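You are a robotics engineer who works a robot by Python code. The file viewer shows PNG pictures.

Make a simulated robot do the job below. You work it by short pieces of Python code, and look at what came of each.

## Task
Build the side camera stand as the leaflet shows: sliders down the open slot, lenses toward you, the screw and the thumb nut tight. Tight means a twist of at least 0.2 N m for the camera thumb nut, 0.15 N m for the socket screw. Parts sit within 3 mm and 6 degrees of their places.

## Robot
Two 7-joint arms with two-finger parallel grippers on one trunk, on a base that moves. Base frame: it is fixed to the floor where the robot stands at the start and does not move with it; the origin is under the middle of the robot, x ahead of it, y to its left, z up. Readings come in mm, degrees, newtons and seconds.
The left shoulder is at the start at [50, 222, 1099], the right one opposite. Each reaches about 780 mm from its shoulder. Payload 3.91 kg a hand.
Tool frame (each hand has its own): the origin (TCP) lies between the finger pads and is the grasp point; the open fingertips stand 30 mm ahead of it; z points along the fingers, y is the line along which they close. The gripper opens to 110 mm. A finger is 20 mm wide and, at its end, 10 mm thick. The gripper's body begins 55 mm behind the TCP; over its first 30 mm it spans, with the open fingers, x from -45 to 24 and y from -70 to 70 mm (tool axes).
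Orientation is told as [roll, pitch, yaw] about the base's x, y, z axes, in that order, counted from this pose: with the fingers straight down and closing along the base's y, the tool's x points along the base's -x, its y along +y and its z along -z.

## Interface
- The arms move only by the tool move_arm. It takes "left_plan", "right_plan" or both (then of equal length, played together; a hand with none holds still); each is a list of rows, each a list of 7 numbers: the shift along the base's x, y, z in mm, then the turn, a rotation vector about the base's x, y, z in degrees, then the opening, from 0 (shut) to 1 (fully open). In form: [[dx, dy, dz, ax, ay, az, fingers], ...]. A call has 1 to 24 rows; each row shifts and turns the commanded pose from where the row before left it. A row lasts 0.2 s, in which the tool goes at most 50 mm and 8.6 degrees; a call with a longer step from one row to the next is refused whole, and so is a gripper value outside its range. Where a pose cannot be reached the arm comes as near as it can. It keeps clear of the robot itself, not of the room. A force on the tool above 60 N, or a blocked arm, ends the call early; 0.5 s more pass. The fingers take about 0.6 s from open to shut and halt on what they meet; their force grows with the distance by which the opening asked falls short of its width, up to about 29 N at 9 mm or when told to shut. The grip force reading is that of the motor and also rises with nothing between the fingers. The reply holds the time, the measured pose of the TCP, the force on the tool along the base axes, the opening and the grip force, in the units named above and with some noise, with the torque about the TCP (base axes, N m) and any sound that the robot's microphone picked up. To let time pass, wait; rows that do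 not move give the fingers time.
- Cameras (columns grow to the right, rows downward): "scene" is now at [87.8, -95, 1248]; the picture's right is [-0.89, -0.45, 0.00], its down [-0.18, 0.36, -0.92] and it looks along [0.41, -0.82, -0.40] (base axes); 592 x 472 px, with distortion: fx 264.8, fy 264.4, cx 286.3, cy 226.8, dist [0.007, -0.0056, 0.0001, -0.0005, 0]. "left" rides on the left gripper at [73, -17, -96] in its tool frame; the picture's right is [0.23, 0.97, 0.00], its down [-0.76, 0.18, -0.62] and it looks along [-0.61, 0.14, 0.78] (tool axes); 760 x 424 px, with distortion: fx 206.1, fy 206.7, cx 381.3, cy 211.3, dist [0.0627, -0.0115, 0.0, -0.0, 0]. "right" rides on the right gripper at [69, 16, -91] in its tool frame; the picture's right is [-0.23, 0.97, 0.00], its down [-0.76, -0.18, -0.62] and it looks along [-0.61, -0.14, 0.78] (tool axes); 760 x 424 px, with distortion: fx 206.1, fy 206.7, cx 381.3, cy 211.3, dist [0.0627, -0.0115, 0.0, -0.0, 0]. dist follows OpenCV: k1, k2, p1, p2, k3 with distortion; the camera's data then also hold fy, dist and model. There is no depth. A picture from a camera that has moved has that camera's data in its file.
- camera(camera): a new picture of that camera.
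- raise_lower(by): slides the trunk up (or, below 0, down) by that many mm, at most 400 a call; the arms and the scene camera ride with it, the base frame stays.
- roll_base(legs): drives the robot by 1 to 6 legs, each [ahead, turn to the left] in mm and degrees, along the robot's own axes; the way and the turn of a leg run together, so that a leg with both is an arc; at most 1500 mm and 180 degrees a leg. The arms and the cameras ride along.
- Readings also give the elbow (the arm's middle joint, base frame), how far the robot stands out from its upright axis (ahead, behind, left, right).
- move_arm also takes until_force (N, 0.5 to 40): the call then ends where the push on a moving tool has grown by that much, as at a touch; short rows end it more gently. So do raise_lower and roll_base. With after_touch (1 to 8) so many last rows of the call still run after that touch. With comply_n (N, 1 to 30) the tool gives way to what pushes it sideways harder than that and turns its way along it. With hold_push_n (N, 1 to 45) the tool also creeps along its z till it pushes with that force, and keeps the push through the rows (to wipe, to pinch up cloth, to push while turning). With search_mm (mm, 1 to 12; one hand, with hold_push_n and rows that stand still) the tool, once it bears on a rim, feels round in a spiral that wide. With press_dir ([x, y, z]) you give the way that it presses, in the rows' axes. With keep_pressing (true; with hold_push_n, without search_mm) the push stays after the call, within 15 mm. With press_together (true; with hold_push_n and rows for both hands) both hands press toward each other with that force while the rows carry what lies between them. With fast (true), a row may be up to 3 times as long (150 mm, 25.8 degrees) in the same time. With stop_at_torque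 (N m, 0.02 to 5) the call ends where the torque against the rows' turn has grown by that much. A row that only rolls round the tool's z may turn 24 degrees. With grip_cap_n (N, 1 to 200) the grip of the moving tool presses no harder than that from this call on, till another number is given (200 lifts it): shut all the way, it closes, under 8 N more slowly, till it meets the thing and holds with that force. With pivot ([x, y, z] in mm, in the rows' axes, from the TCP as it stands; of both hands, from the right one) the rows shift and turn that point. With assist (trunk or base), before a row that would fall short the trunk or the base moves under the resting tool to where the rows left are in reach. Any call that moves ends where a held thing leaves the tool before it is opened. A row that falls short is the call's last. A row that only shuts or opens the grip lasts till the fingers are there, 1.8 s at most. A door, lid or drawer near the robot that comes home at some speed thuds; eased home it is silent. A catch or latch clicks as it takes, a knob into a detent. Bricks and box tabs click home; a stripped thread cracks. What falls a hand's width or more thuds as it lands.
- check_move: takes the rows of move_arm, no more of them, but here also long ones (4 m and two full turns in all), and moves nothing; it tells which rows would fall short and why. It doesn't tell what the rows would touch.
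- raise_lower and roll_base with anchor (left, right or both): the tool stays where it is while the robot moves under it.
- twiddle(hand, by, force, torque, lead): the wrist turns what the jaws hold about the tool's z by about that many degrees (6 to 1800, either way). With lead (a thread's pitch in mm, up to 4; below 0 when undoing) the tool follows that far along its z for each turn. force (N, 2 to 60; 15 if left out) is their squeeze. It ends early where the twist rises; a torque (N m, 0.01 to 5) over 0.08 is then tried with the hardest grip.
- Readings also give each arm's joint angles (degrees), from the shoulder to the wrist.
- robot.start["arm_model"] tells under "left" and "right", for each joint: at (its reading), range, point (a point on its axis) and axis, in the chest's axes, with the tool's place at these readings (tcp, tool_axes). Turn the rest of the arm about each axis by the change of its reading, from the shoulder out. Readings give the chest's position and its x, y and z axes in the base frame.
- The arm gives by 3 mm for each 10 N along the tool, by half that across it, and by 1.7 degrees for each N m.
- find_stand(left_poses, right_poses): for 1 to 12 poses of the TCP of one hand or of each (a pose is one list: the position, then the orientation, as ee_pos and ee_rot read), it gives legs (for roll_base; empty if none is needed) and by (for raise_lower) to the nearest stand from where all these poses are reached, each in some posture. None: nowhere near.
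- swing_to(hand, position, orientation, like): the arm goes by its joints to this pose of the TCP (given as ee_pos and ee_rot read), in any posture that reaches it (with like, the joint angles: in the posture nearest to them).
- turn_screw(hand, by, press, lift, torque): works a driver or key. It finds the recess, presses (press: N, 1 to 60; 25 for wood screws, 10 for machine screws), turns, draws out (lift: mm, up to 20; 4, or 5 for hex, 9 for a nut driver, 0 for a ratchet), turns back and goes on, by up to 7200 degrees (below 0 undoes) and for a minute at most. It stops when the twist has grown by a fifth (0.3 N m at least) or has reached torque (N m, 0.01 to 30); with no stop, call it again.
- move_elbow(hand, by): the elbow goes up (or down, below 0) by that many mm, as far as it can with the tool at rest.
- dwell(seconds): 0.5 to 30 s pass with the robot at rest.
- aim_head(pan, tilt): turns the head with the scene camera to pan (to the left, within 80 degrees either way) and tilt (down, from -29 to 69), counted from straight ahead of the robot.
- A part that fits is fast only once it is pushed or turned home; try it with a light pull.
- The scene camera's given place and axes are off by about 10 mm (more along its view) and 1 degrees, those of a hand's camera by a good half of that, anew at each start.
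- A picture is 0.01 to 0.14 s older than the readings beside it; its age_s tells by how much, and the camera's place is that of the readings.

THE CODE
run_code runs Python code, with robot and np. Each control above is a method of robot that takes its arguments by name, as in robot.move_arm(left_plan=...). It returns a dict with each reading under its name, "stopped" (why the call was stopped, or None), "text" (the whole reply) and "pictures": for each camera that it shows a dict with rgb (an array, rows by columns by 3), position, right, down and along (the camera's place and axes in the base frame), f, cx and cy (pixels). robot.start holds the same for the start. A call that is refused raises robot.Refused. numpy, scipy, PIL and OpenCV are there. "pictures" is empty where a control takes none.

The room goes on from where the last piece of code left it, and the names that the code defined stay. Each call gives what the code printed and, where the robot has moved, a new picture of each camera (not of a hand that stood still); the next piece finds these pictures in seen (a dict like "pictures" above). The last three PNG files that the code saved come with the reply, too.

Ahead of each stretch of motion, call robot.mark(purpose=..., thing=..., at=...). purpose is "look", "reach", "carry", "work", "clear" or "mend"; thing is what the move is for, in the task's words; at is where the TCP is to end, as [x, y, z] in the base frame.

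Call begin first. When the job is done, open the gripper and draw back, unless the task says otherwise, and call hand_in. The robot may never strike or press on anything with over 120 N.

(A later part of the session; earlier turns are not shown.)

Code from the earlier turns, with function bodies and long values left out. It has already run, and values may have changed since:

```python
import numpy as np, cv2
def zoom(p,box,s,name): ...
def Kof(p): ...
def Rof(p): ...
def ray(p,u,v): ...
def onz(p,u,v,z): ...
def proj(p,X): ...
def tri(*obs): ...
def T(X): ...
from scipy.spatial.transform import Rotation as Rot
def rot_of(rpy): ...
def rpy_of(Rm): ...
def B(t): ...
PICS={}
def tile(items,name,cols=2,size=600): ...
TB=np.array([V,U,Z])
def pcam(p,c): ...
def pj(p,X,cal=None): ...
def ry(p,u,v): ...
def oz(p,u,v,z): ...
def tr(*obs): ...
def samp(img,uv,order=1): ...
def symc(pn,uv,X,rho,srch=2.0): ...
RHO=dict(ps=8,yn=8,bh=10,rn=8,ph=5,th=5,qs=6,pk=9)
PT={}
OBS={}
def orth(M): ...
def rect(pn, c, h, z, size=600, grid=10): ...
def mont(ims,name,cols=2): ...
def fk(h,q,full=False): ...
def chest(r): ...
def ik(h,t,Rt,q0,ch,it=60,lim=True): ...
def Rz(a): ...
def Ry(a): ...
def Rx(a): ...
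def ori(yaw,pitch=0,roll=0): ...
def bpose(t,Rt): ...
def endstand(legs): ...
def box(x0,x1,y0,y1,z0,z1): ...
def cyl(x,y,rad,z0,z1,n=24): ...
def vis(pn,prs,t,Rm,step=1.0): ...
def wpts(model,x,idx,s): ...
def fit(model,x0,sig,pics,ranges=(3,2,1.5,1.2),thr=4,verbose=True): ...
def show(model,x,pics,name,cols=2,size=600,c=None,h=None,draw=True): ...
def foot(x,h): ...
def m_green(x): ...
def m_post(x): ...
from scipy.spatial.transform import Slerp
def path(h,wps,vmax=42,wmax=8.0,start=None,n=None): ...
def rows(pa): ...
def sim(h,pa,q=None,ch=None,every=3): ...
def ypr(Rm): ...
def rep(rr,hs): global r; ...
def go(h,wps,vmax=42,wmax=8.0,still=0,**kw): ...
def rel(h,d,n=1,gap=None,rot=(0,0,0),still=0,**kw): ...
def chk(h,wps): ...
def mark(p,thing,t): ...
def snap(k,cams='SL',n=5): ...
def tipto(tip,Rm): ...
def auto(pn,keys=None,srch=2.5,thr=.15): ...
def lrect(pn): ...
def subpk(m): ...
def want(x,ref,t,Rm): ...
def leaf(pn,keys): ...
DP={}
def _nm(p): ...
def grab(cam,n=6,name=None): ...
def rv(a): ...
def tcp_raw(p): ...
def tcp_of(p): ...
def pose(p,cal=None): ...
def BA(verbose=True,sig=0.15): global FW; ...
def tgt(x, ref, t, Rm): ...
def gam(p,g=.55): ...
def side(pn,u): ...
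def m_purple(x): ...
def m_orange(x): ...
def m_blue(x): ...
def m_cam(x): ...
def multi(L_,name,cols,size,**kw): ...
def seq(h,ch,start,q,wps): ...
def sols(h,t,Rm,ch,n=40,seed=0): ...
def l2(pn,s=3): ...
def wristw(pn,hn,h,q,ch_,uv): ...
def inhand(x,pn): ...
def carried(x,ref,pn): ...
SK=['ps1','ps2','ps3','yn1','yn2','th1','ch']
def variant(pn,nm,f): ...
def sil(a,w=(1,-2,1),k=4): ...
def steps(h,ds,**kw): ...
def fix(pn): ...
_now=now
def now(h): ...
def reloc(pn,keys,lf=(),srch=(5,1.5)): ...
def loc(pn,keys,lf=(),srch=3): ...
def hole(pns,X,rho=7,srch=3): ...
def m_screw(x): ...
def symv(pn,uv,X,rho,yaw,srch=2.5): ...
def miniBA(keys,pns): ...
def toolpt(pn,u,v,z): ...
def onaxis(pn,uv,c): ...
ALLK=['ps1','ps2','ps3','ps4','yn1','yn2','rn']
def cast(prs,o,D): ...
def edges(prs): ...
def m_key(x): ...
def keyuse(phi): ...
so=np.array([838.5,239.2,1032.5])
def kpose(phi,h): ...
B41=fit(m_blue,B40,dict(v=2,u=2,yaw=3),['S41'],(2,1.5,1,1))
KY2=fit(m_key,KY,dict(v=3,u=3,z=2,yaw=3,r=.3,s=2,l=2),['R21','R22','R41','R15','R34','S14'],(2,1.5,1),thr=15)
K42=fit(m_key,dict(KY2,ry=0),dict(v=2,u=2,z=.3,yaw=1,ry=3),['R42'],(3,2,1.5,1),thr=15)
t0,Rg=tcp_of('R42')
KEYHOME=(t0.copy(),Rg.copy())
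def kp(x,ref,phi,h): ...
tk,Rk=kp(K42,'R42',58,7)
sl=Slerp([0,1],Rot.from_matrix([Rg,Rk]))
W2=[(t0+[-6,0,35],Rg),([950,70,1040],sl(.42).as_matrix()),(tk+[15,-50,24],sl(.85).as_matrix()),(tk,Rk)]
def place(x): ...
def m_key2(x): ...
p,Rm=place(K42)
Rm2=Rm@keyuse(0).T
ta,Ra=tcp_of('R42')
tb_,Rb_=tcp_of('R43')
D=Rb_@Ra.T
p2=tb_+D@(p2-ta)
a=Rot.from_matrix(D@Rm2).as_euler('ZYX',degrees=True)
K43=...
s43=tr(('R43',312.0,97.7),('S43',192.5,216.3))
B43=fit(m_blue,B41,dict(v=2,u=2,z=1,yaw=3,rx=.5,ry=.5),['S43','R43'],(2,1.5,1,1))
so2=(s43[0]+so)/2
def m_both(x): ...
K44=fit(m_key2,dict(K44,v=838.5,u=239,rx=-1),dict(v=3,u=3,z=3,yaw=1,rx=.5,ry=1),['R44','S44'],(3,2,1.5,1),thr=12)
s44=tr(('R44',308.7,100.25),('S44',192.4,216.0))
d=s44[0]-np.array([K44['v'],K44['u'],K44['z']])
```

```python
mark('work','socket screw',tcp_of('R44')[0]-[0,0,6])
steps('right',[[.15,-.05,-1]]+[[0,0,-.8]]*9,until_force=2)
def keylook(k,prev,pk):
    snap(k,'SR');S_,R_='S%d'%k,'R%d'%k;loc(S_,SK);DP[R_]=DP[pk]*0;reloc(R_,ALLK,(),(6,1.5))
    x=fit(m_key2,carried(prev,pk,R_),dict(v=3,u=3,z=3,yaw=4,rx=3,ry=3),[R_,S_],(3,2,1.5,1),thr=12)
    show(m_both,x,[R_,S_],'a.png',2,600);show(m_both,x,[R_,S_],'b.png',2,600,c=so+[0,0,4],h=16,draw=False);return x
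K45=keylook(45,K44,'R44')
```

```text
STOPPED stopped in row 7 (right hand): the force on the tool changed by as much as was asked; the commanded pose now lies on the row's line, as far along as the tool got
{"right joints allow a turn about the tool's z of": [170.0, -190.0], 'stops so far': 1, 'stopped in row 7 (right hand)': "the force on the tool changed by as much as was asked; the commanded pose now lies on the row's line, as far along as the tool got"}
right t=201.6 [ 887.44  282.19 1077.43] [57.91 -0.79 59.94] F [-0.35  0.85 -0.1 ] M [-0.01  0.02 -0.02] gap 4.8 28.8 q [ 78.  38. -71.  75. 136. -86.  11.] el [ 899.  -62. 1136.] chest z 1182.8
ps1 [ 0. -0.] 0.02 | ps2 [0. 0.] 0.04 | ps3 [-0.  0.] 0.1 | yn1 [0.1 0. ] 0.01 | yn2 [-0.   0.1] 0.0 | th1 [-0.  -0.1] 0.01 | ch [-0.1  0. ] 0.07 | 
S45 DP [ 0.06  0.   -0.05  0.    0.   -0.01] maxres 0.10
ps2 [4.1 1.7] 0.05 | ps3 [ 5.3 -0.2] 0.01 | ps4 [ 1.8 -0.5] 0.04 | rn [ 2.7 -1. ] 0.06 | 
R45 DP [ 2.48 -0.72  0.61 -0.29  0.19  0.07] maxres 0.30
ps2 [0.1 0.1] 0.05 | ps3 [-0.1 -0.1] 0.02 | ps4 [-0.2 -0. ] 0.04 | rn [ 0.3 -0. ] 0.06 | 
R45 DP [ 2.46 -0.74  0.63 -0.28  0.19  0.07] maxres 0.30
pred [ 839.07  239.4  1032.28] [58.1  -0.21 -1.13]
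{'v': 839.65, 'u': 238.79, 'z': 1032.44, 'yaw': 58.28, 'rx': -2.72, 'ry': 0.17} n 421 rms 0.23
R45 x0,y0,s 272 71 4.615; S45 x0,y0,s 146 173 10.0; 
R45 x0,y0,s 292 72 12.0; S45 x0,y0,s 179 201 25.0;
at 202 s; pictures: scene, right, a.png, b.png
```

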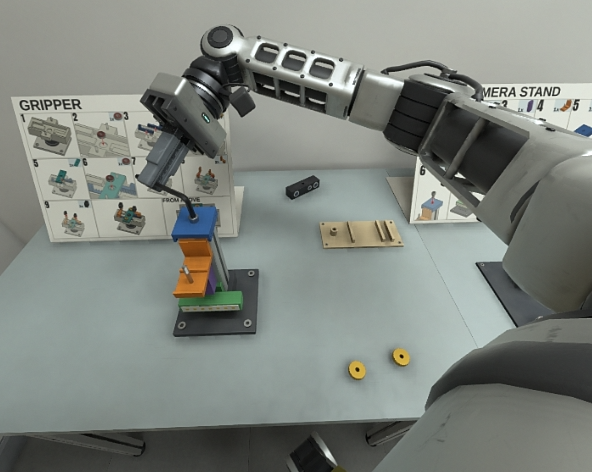

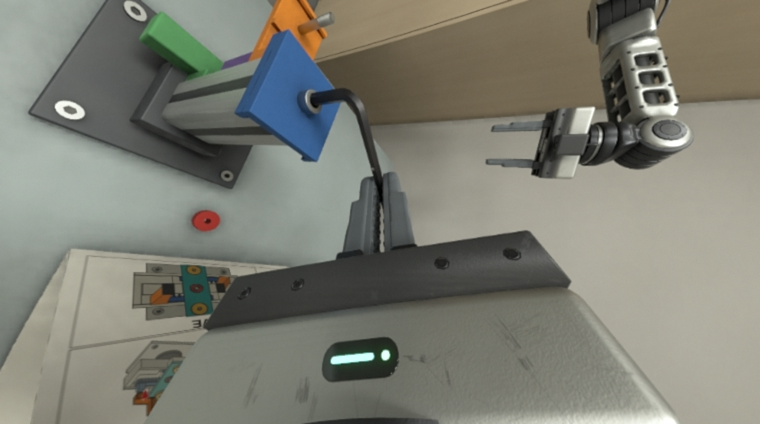

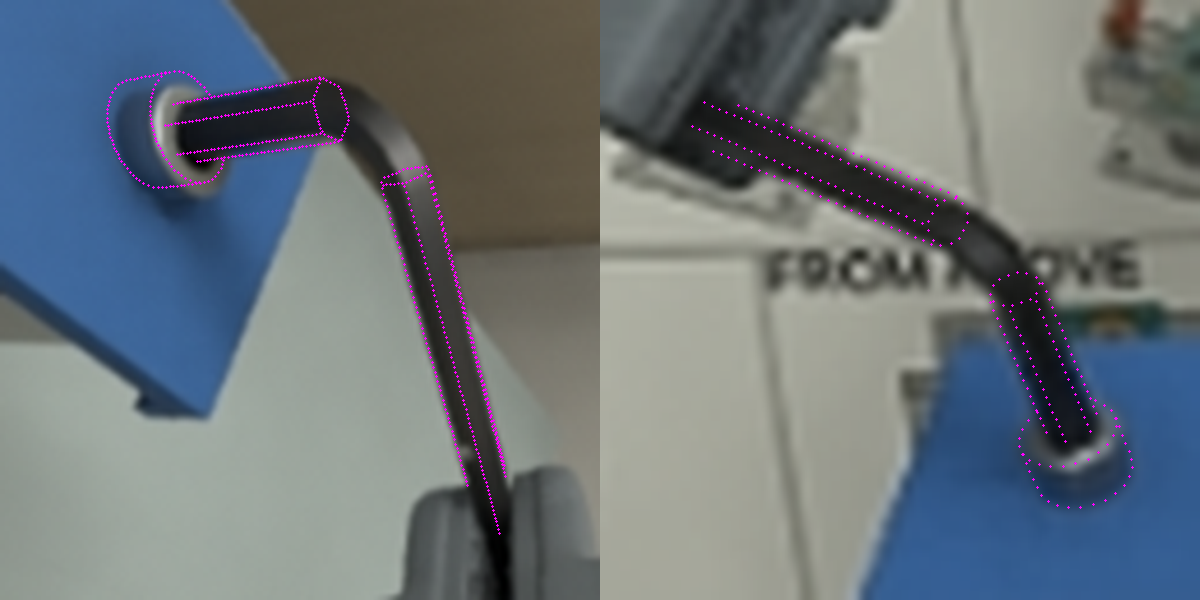

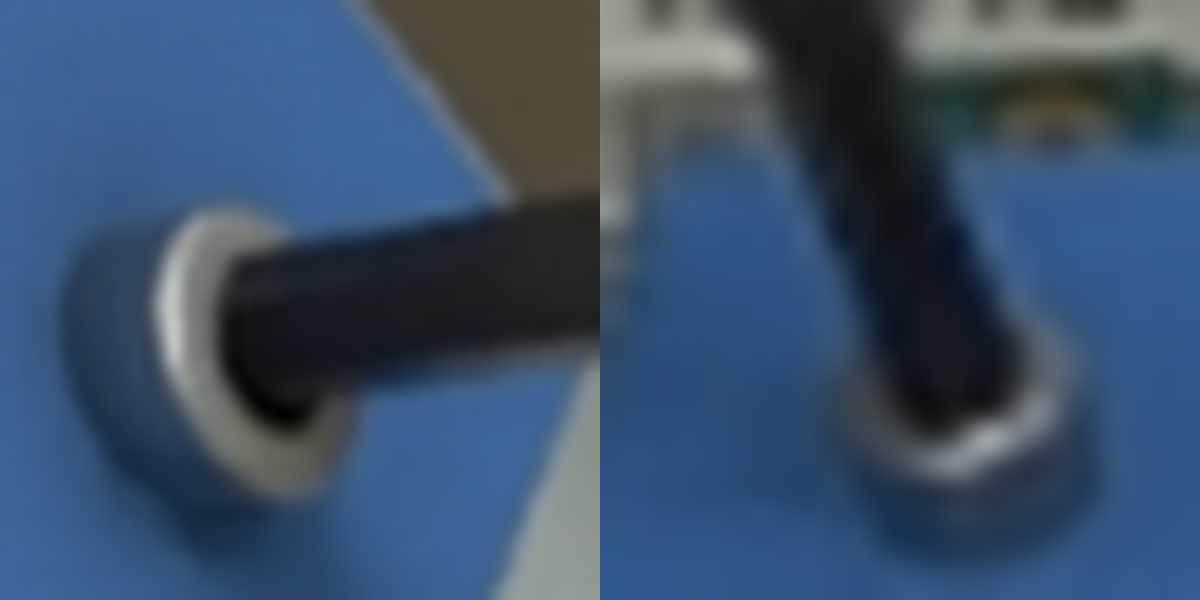

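```python
def keylook(k,prev,pk,c0=None):
    snap(k,'SR');S_,R_='S%d'%k,'R%d'%k;loc(S_,SK);reloc(R_,ALLK,(),(6,1.5))
    # tie the hand picture to the cap, which is fixed
    for it in range(2):
        b=fit(m_blue,BREF,dict(v=2,u=2,z=2),[R_],(3,2,1.5,1),verbose=False);DP[R_][:3]-=np.array([b[a]-BREF[a] for a in 'vuz'])
    x=fit(m_key2,carried(prev,pk,R_),dict(v=3,u=3,z=3,yaw=4,rx=2,ry=2),[R_,S_],(3,2,1.5,1),thr=12);print('tip - socket',np.array([x[a] for a in 'vuz'])-so)
    show(m_both,x,[R_,S_],'a.png',2,600,c=so+[0,0,4],h=16);show(m_both,x,[R_,S_],'b.png',2,600,c=so+[0,0,4],h=16,draw=False);return x
so=np.array([838.3,239.1,1032.3])
BREF=fit(m_blue,B41,dict(v=2,u=2,z=1,yaw=2,rx=1,ry=1,a=.5,b=.5,w=.5,H=.5),['R44','S44'],(2,1.5,1,1))
steps('right',[[.58,.93,.3]]+[[0,0,-.7]]*7,until_force=2.5)
K46=keylook(46,K44,'R44')
```

```text
{'v': 839.38, 'u': 239.5, 'z': 1024.7, 'yaw': -0.98, 'rx': 0.11, 'ry': -0.46, 'a': 26.81, 'b': 26.81, 'w': 24.26, 'H': 14.84} n 728 rms 0.19
STOPPED stopped in row 6 (right hand): the force on the tool changed by as much as was asked; the commanded pose now lies on the row's line, as far along as the tool got
{"right joints allow a turn about the tool's z of": [170.0, -190.0], 'stops so far': 1, 'stopped in row 6 (right hand)': "the force on the tool changed by as much as was asked; the commanded pose now lies on the row's line, as far along as the tool got"}
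right t=203.4 [ 888.29  284.27 1076.88] [57.87 -0.78 60.08] F [-0.41 -0.35 -0.2 ] M [-0.02  0.02 -0.03] gap 4.8 28.9 q [ 78.  37. -71.  74. 136. -86.  11.] el [ 902.  -62. 1134.] chest z 1182.8
ps1 [ 0. -0.] 0.02 | ps2 [0.1 0. ] 0.04 | ps3 [0. 0.] 0.1 | yn1 [0.1 0. ] 0.0 | yn2 [0.1 0.1] 0.01 | th1 [-0.  -0.1] 0.01 | ch [-0.  0.] 0.07 | 
S46 DP [ 0.1   0.06 -0.08  0.01  0.   -0.01] maxres 0.10
ps4 [ 3.  -0.2] 0.02 | rn [ 3.7 -0.7] 0.02 | 
R46 DP [ 1.37 -1.84  0.18 -0.23 -0.07 -0.28] maxres 0.07
ps3 [ 1.2 -0.6] 0.02 | ps4 [-0.1  0. ] 0.02 | rn [ 0.1 -0. ] 0.02 | 
R46 DP [ 2.12 -2.21  0.46 -0.2   0.07  0.05] maxres 0.23
pred [ 838.17  239.78 1031.28] [58.03 -0.33 -1.05]
{'v': 838.55, 'u': 239.23, 'z': 1032.07, 'yaw': 58.2, 'rx': -1.11, 'ry': 0.2} n 446 rms 0.25
tip - socket [ 0.25  0.13 -0.23]
R46 x0,y0,s 292 72 12.0; S46 x0,y0,s 179 201 25.0; 
R46 x0,y0,s 292 72 12.0; S46 x0,y0,s 179 201 25.0;
at 203 s; pictures: scene, a.png, b.png
```

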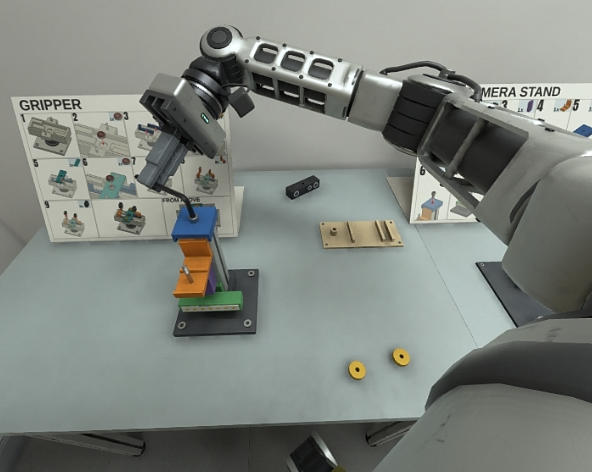

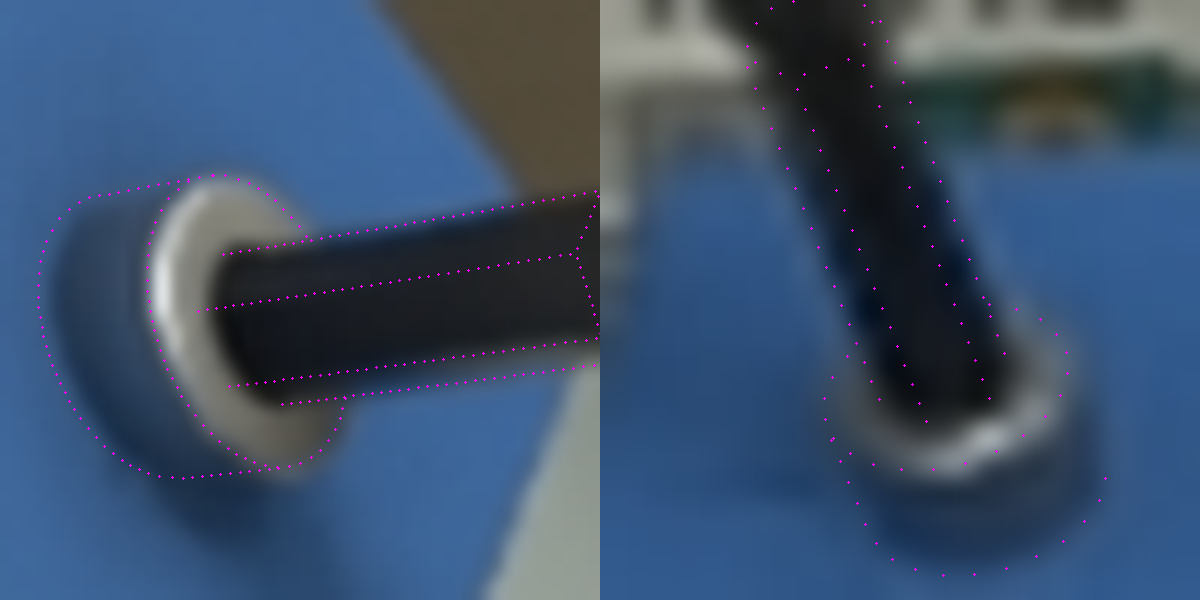

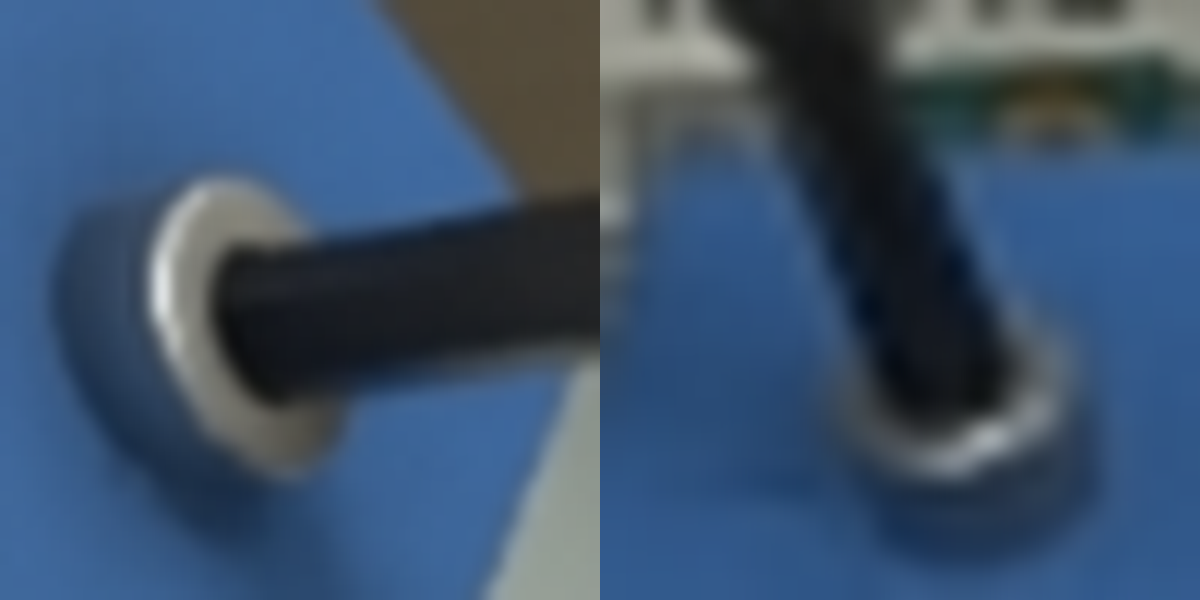

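```python
def keyturn(x,pn,degs,d=(0,0,0),still=0,**kw):
    pv=np.array([x[a] for a in 'vuz'])-tcp_of(pn)[0];n=len(degs)
    rw=[list(map(float,np.r_[TB.T@np.array(d,float)/n,0,0,a,0])) for a in degs]+[[0]*7]*still
    rr=rep(robot.move_arm(right_plan=rw,pivot=[float(a) for a in TB.T@pv],**kw),['right'])
    F=TB@rr.get('right_mean force',rr['right_wrist_force']);M=TB@rr['right_moment'];print('twist about screw',(M+np.cross((_now('right')[0]-so)/1000,F))[2]);return rr
print(tcp_of('R46')[1].T@(np.array([K46[a] for a in 'vuz'])-tcp_of('R46')[0]),tcp_of('R44')[1].T@(np.array([K44[a] for a in 'vuz'])-tcp_of('R44')[0]))
keyturn(K46,'R46',[-1.8]*12,still=2,hold_push_n=2.5,press_dir=[0,0,-1],stop_at_torque=0.15)
K47=keylook(47,K46,'R46')
```

```text
[ 63.22 -28.4   39.76] [ 62.97 -28.78  40.68]
{'left_mean force': [-0.25, 0.41, -0.11], 'right_mean force': [0.91, 0.61, 2.41], "right joints allow a turn about the tool's z of": [160.0, -210.0], 'stops so far': 1}
right t=206.3 [ 900.88  261.73 1076.13] [36.01 -0.71 60.42] F [0.15 0.94 2.8 ] M [-0.03  0.15 -0.05] gap 4.8 29.2 q [ 74.  52. -69.  93. 132. -64.  26.] el [ 888. -138. 1132.] chest z 1182.9
twist about screw 0.02093812049491242
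ps1 [ 0.1 -0. ] 0.03 | ps2 [0. 0.] 0.04 | ps3 [-0.  0.] 0.09 | yn1 [0. 0.] 0.0 | yn2 [0. 0.] 0.01 | th1 [-0.  -0.1] 0.01 | ch [0. 0.] 0.05 | 
S47 DP [ 0.04 -0.03  0.01  0.01  0.    0.  ] maxres 0.12
ps3 [ 2.9 -0.6] 0.03 | ps4 [ 0.9 -0.2] 0.03 | rn [ 0.9 -0.5] 0.01 | 
R47 DP [ 0.58 -1.06  0.76 -0.1  -0.01  0.13] maxres 0.07
ps3 [ 0. -0.] 0.03 | ps4 [-0.1  0. ] 0.03 | rn [ 0. -0.] 0.01 | 
R47 DP [ 0.59 -1.06  0.78 -0.1  -0.    0.14] maxres 0.08
pred [ 838.1   239.87 1031.9 ] [36.43  0.11 -0.8 ]
{'v': 838.56, 'u': 238.81, 'z': 1032.32, 'yaw': 36.9, 'rx': -1.89, 'ry': 0.58} n 454 rms 0.24
tip - socket [ 0.26 -0.29  0.02]
R47 x0,y0,s 288 70 10.714; S47 x0,y0,s 179 201 25.0; 
R47 x0,y0,s 288 70 10.714; S47 x0,y0,s 179 201 25.0;
at 206 s; pictures: scene, right, a.png, b.png
```

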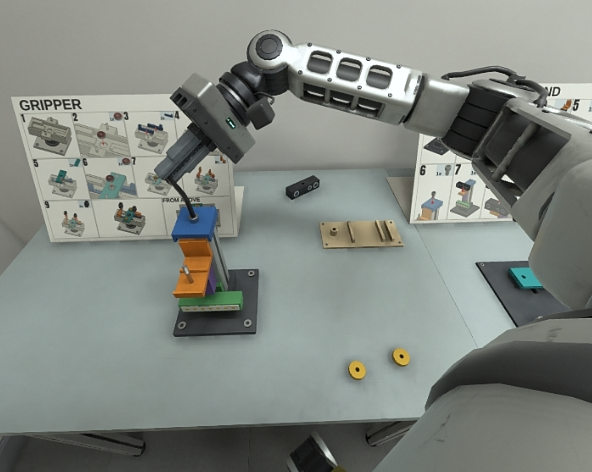

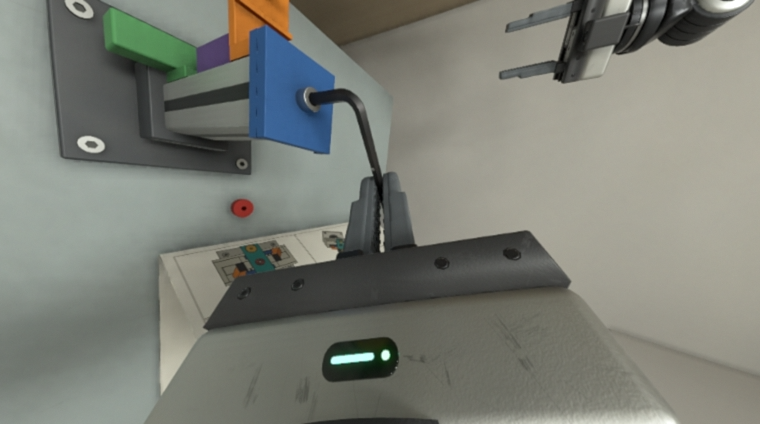

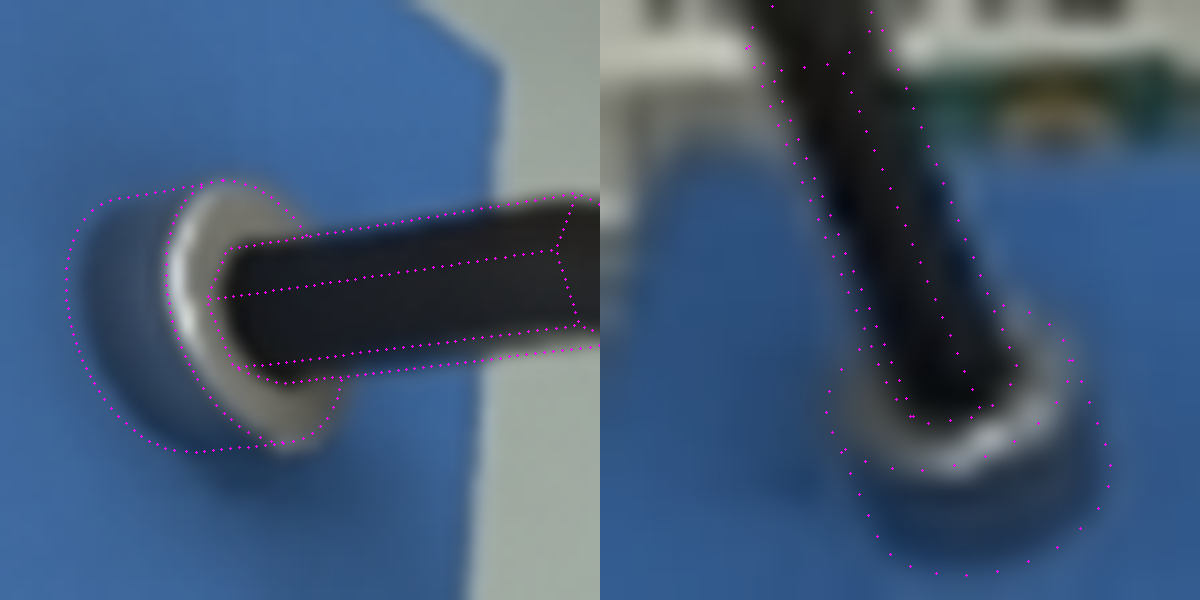

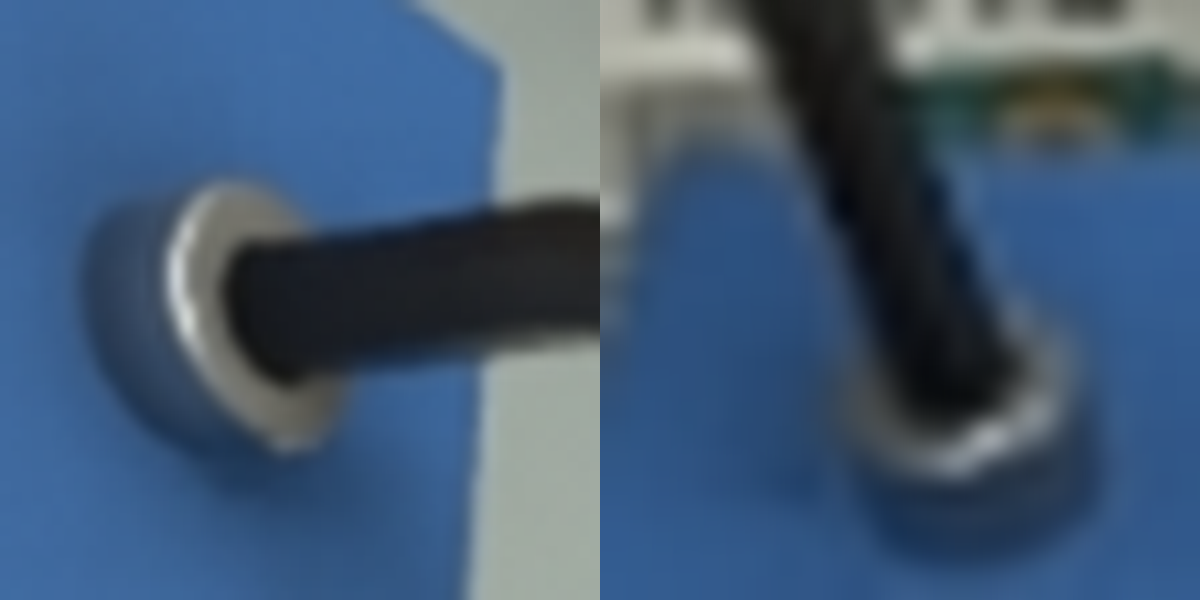

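```python
keyturn(K47,'R47',[-1.8]*12,d=(-.1,.2,0),still=2,hold_push_n=2.5,press_dir=[0,0,-1],stop_at_torque=0.15)
K48=keylook(48,K47,'R47')
```

```text
{'left_mean force': [-0.32, -0.02, -0.2], 'right_mean force': [1.74, -1.8, 2.58], "right joints allow a turn about the tool's z of": [130.0, -230.0], 'stops so far': 1}
right t=209.3 [ 905.06  236.87 1076.47] [14.3  -0.76 60.41] F [1.61 0.29 2.  ] M [ 0.09  0.13 -0.06] gap 4.8 28.7 q [ 73.  65. -72. 111. 119. -43.  49.] el [ 862. -196. 1145.] chest z 1182.9
twist about screw -0.006539959784624336
ps1 [ 0. -0.] 0.03 | ps2 [0.1 0. ] 0.04 | ps3 [-0.  0.] 0.11 | yn1 [0.1 0. ] 0.0 | yn2 [0. 0.] 0.01 | th1 [0.6 1.9] 0.03 | ch [-0.1  0. ] 0.07 | 
drop th1
S48 DP [ 0.01  0.11 -0.04 -0.   -0.01 -0.01] maxres 0.10
ps2 [3.9 1. ] 0.03 | ps3 [ 1.8 -0.3] 0.03 | ps4 [0.8 0.2] 0.03 | rn [ 0.6 -0.1] 0.03 | 
R48 DP [ 0.04 -0.4   0.99 -0.22  0.07  0.19] maxres 0.09
ps2 [0. 0.] 0.03 | ps3 [-0.1  0. ] 0.03 | ps4 [0. 0.] 0.03 | rn [ 0.1 -0.1] 0.03 | 
R48 DP [ 0.03 -0.39  0.99 -0.22  0.07  0.19] maxres 0.09
pred [ 838.24  238.78 1032.25] [15.24  0.61 -2.02]
{'v': 838.19, 'u': 239.04, 'z': 1032.51, 'yaw': 15.49, 'rx': -0.72, 'ry': 0.66} n 466 rms 0.24
tip - socket [-0.11 -0.06  0.21]
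R48 x0,y0,s 287 69 10.345; S48 x0,y0,s 179 201 25.0; 
R48 x0,y0,s 287 69 10.345; S48 x0,y0,s 179 201 25.0;
at 209 s; pictures: scene, right, a.png, b.png
```

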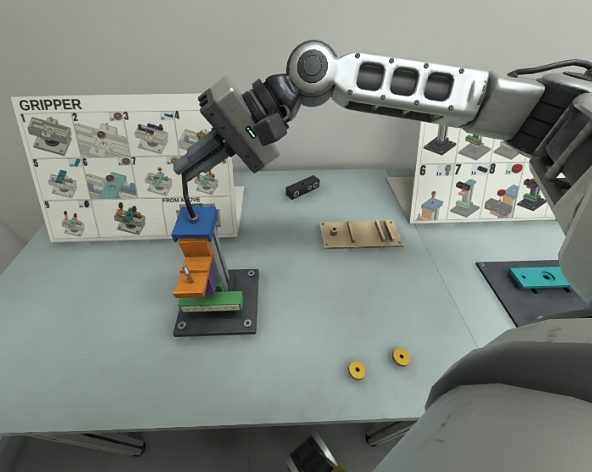

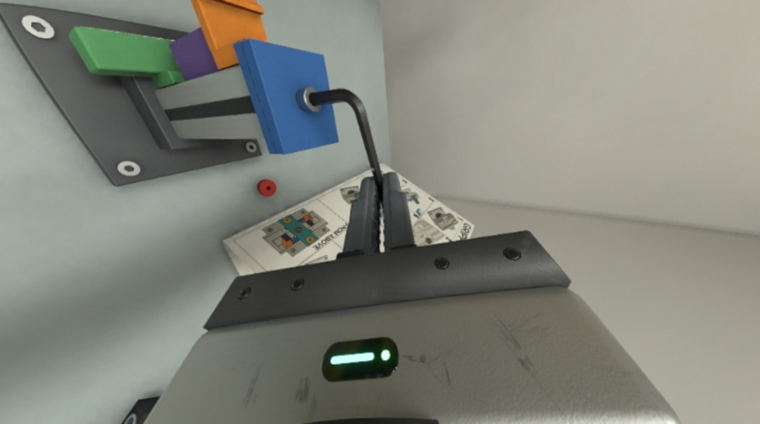

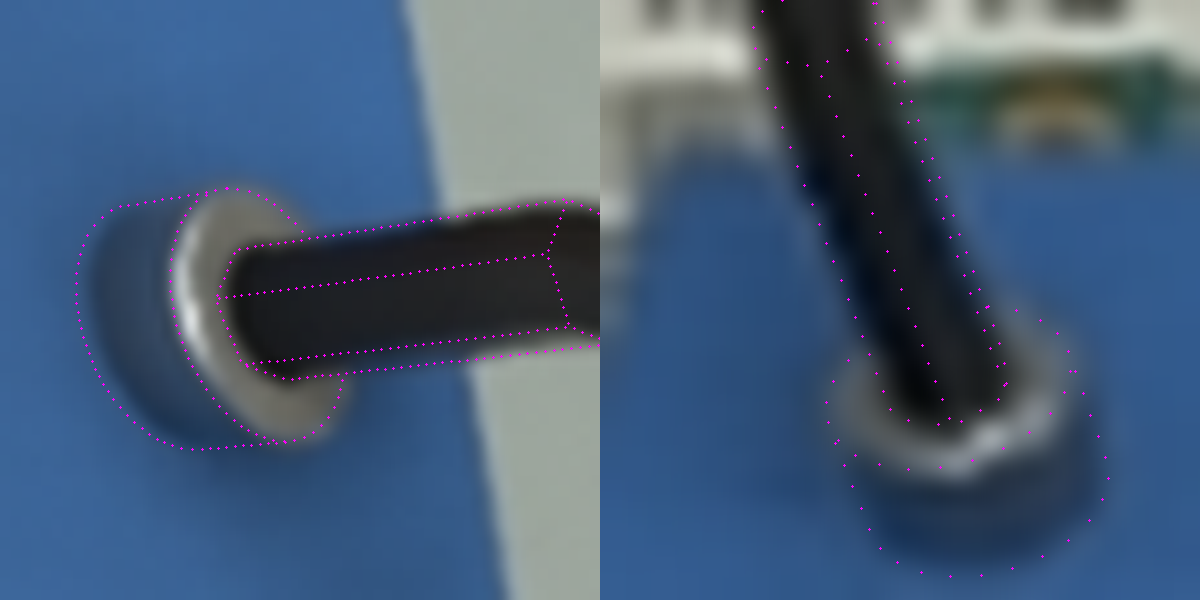

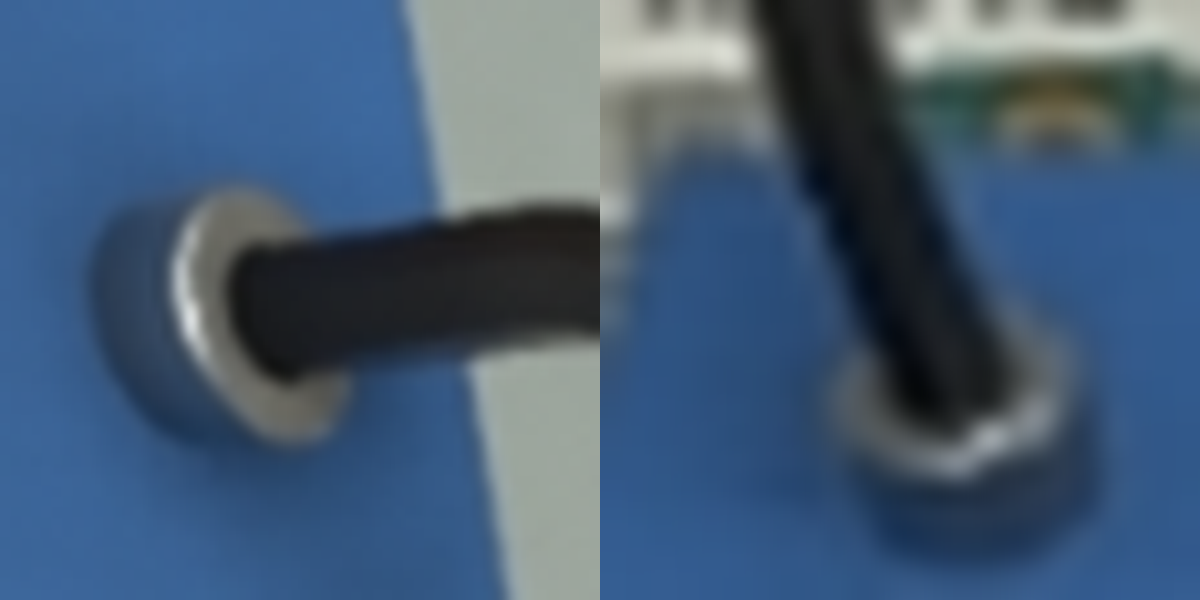

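```python
keyturn(K48,'R48',[-1.5]*14,d=(.25,-.2,0),still=2,hold_push_n=2.5,press_dir=[0,0,-1],stop_at_torque=0.15)
K49=keylook(49,K48,'R48')
```

```text
{'left_mean force': [-0.15, 0.18, 0.09], 'right_mean force': [3.62, -1.29, 1.64], "right joints allow a turn about the tool's z of": [70.0, -270.0], 'stops so far': 1}
right t=213.1 [ 901.04  215.62 1074.17] [-6.2  -1.17 60.24] F [2.14 2.61 1.3 ] M [ 0.05 -0.17  0.11] gap 4.8 29.2 q [ 76.  73. -78. 128.  80. -32.  95.] el [ 845. -235. 1162.] chest z 1182.8
twist about screw 0.34060091168842
ps1 [0. 0.] 0.03 | ps2 [ 0.1 -0. ] 0.05 | ps3 [-0.  0.] 0.1 | yn1 [0.1 0. ] 0.01 | yn2 [ 0. -0.] 0.01 | th1 [-0.1 -0.1] 0.01 | ch [-0.1  0.1] 0.07 | 
S49 DP [-0.11  0.09 -0.05  0.   -0.02 -0.02] maxres 0.10
ps3 [3.9 0.5] 0.02 | rn [1.8 0.4] 0.01 | 
R49 DP [-1.35 -1.29 -0.29 -0.12  0.14 -0.05] maxres 0.01
ps2 [1.1 0.3] 0.04 | ps3 [0. 0.] 0.02 | rn [-0. -0.] 0.01 | 
R49 DP [-1.45 -1.04  0.56 -0.24  0.17  0.04] maxres 0.14
pred [ 838.36  240.1  1028.95] [-5.17  0.28 -0.95]
{'v': 838.14, 'u': 238.75, 'z': 1029.1, 'yaw': -3.61, 'rx': -0.49, 'ry': 0.48} n 431 rms 0.29
tip - socket [-0.16 -0.35 -3.2 ]
R49 x0,y0,s 290 69 10.345; S49 x0,y0,s 179 201 25.0; 
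R49 x0,y0,s 290 69 10.345; S49 x0,y0,s 179 201 25.0;
at 213 s; pictures: scene, right, a.png, b.png
```

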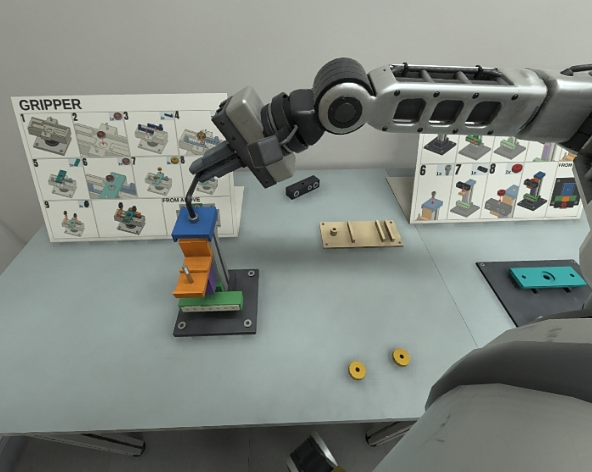

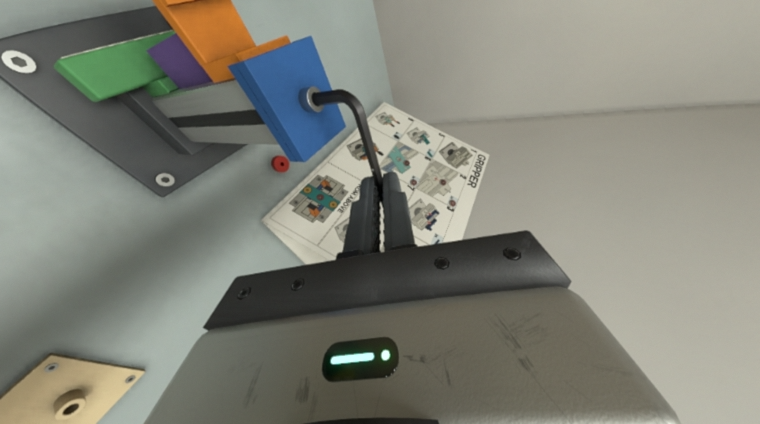

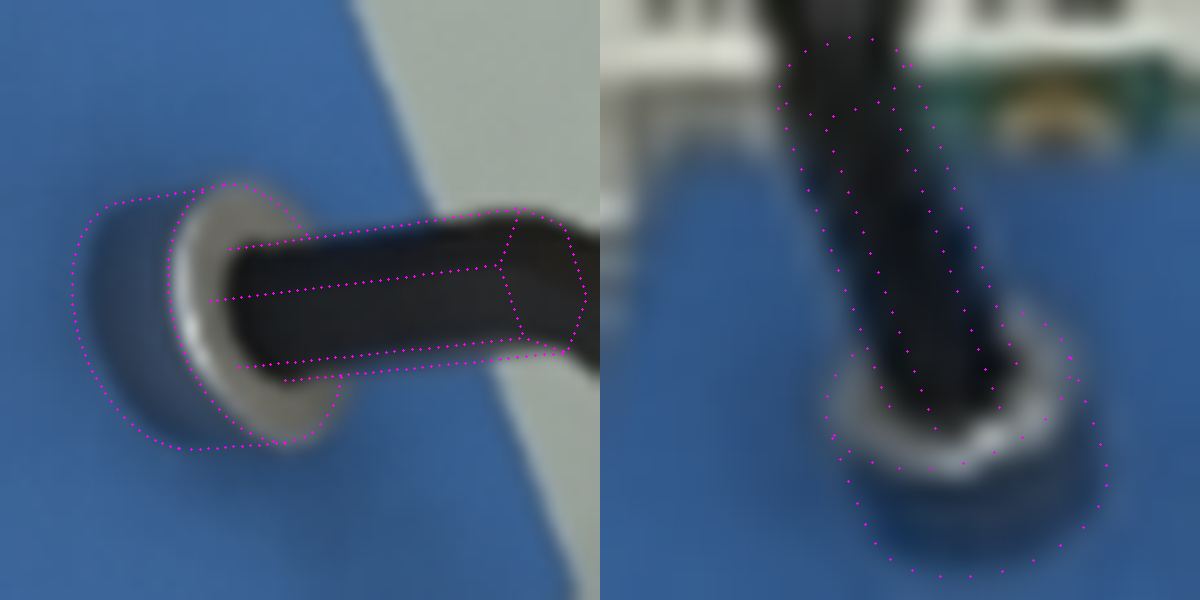

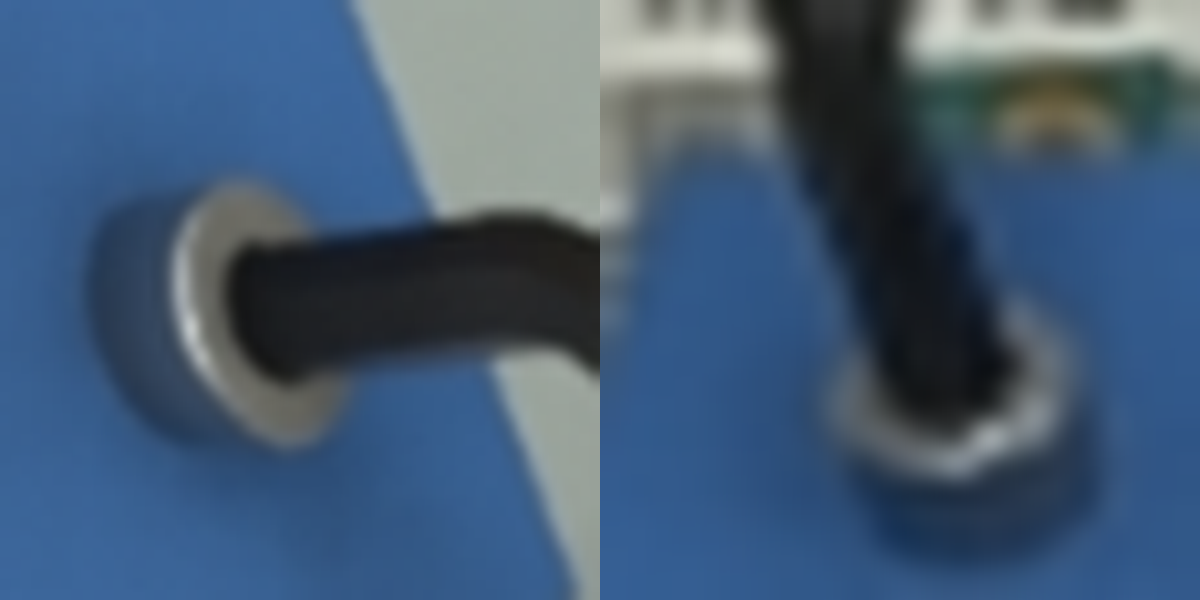

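```python
rr=rep(robot.dwell(seconds=0.5),['right']);F=TB@rr.get('right_mean force',rr['right_wrist_force']);M=TB@rr['right_moment']
tw_=(M+np.cross((tcp_of('R49')[0]-so)/1000,F))[2];print('twist',tw_)
if tw_>0.24:
    keyturn(K49,'R49',[1.2,1.3],d=(.2,.2,.3),still=2)
```

```text
{'left_mean force': [0.12, -0.25, 0.14], 'right_mean force': [3.51, -1.24, 1.32], 'stops so far': 1}
right t=213.6 [ 901.04  215.69 1074.15] [-6.24 -1.17 60.22] F [3.06 1.57 1.5 ] M [ 0.07 -0.17  0.08] gap 4.8 28.6 q [ 76.  73. -78. 128.  80. -32.  95.] el [ 845. -235. 1162.] chest z 1182.9
twist 0.3014091606753284
{'left_mean force': [-0.07, -0.24, -0.41], 'right_mean force': [2.42, -1.77, 1.87], "right joints allow a turn about the tool's z of": [80.0, -260.0], 'stops so far': 1}
right t=214.5 [ 900.56  217.79 1073.86] [-4.16 -0.92 60.49] F [1.55 1.9  1.5 ] M [ 0.05  0.02 -0.12] gap 4.8 29.1 q [ 76.  73. -78. 126.  86. -31.  89.] el [ 845. -233. 1158.] chest z 1182.9
twist about screw 0.02051094812156823
at 215 s; pictures: scene
```

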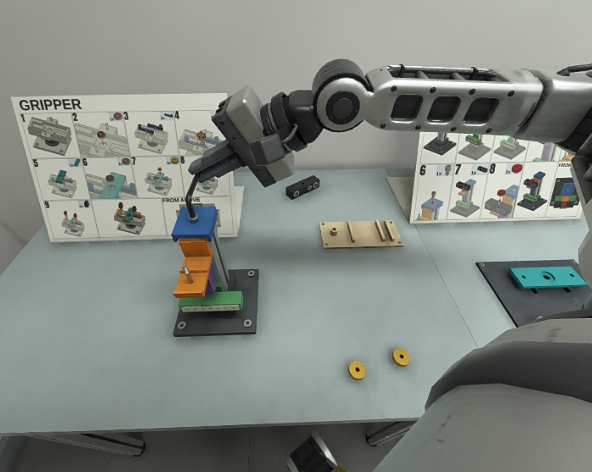

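```python
mark('carry','hex key',KEYHOME[0])
steps('right',[[.5,.25,1],[0,0,1.5],[0,0,2],[0,0,3],[0,0,4.5]],until_force=7)
snap(50,'SR');loc('S50',SK[:5]);reloc('R50',ALLK,['lfb','lfa'],(6,1.5))
K50=fit(m_key2,carried(K49,'R49','R50'),dict(v=3,u=3,z=3,yaw=4,rx=2,ry=2),['R50','S50'],(3,2,1.5,1),thr=12);inhand(K50,'R50');inhand(K44,'R44')
tile([(PICS['R42'],(355,150),70),(PICS['R50'],(355,150),70)],'a.png',2,600)
```

```text
{"right joints allow a turn about the tool's z of": [80.0, -260.0], 'stops so far': 1}
right t=216.0 [ 900.37  216.19 1083.48] [-4.   -0.81 60.2 ] F [0.58 0.04 0.1 ] M [ 0.01 -0.03  0.02] gap 4.8 29.4 q [ 77.  73. -76. 126.  88. -33.  89.] el [ 847. -233. 1161.] chest z 1182.9
ps1 [ 0.1 -0. ] 0.03 | ps2 [ 0.1 -0. ] 0.06 | ps3 [0. 0.] 0.11 | yn1 [ 0.1 -0. ] 0.01 | yn2 [ 0.1 -0. ] 0.01 | 
S50 DP [-0.01  0.06 -0.01  0.01 -0.    0.  ] maxres 0.05
ps2 [4.  1.6] 0.02 | ps3 [1.4 0. ] 0.03 | rn [0.3 0.1] 0.01 | 
lfb [-0.1  0.3] 0.98 | lfa [1.2 0.3] 0.67 | 
R50 DP [-0.74 -0.76  2.06 -0.09  0.07  0.04] maxres 0.12
ps2 [ 0. -0.] 0.02 | ps3 [-0.1  0.1] 0.03 | rn [ 0. -0.] 0.01 | 
lfb [0.  0.1] 0.98 | lfa [0.9 0.7] 0.67 | 
R50 DP [-0.72 -0.74  2.06 -0.1   0.08  0.04] maxres 0.11
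pred [ 838.1   237.83 1041.11] [-1.41  0.76 -0.37]
{'v': 838.39, 'u': 239.21, 'z': 1040.95, 'yaw': -2.54, 'rx': 0.26, 'ry': 0.4} n 431 rms 0.29
tip in part [62.88  5.11 30.06] tool y in part [-0.29 28.8  49.53] tool z [  1.8   49.52 -28.78]
tip in part [62.84  4.44 30.63] tool y in part [-0.16 27.72 50.15] tool z [  0.23  50.15 -27.71]
at 216 s; pictures: scene, right, a.png
```

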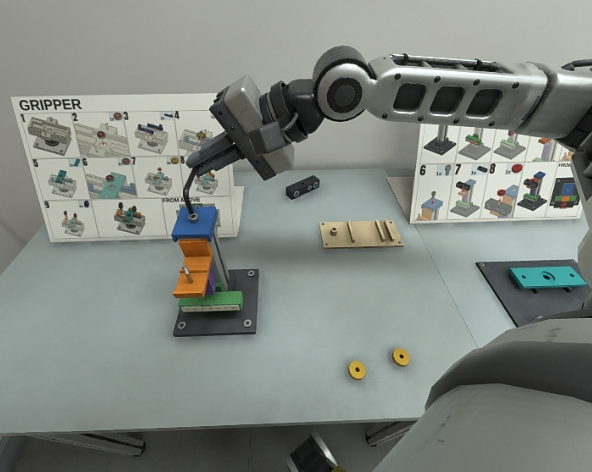

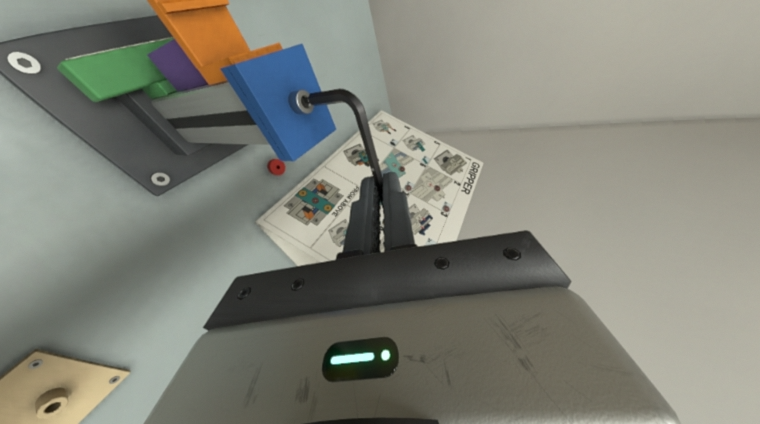

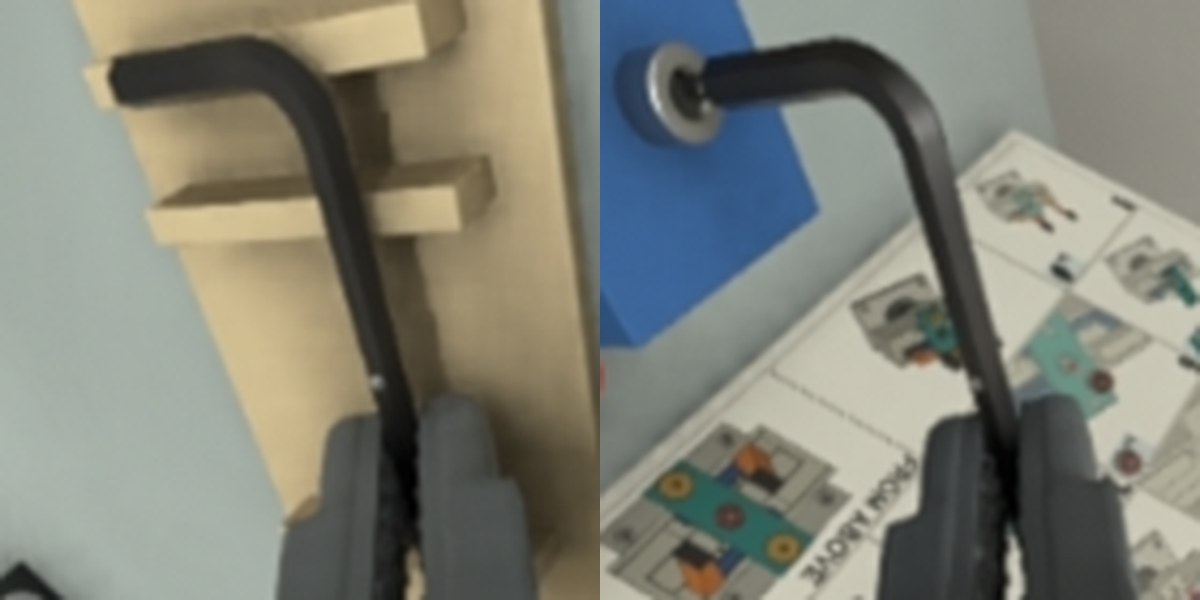

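```python
fix('R50');t0,Rr=now('right');p,Rm=place(KY2)
th_,Rh=want(K50,'R50',p+Rm@[33,0,0],Rm@keyuse(0).T);print(th_,ypr(Rh),KEYHOME[0],ypr(KEYHOME[1]))
sl=Slerp([0,1],Rot.from_matrix([Rr,Rh]))
W=[(t0+[22,-50,8],sl(.05).as_matrix()),([965,40,1000],sl(.6).as_matrix()),(th_+[0,0,40],Rh),(th_+[0,0,6],Rh)]
c=robot.check_move(right_plan=rows(path('right',W,n=24)))['text'];print(c)
if 'every row is in reach' in c:
    go('right',W,vmax=36,wmax=7);snap(51,'R')
    for k in ('th3','th4'):
        c,f=symc('R51',pj('R51',PT[k])[0],PT[k],4,3);print(k,c,f)
        if f<.3:OBS[(k,'R51')]=c
    loc('R51',['ch']);K51=carried(K50,'R50','R51');print('home',p+Rm@[33,0,0])
    tile([(PICS['R42'],(355,120),90),(PICS['R51'],(355,120),90)],'a.png',2,600)
```

```text
[961.76 -63.92 860.75] [ 90.9   -1.41 -30.19] [961.8  -63.32 862.52] [ 89.42  -0.18 -30.04]
every row is in reach
{"right joints allow a turn about the tool's z of": [170.0, -170.0], 'stops so far': 1}
right t=220.7 [962.58 -62.91 865.52] [ 90.9   -1.38 -30.13] F [-0.36 -0.49  0.1 ] M [ 0.02 -0.    0.01] gap 4.8 29.2 q [ 54.  92. -90. 126.  33. -55.   1.] el [ 776. -296. 1175.] chest z 1182.9
th3 [394.45  36.24] 0.1178264257708465
th4 [306.44  60.65] 0.394565615219558
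ch [ 0.1 -0.8] 0.04 | 
R51 DP [-0.84 -0.07  0.72  0.07 -0.09  0.06] maxres 0.01
pred [1006.66 -125.06  845.42] [ 89.8   -0.04 -90.04]
home [1006.61 -126.06  839.94]
at 221 s; pictures: scene, right, a.png
```

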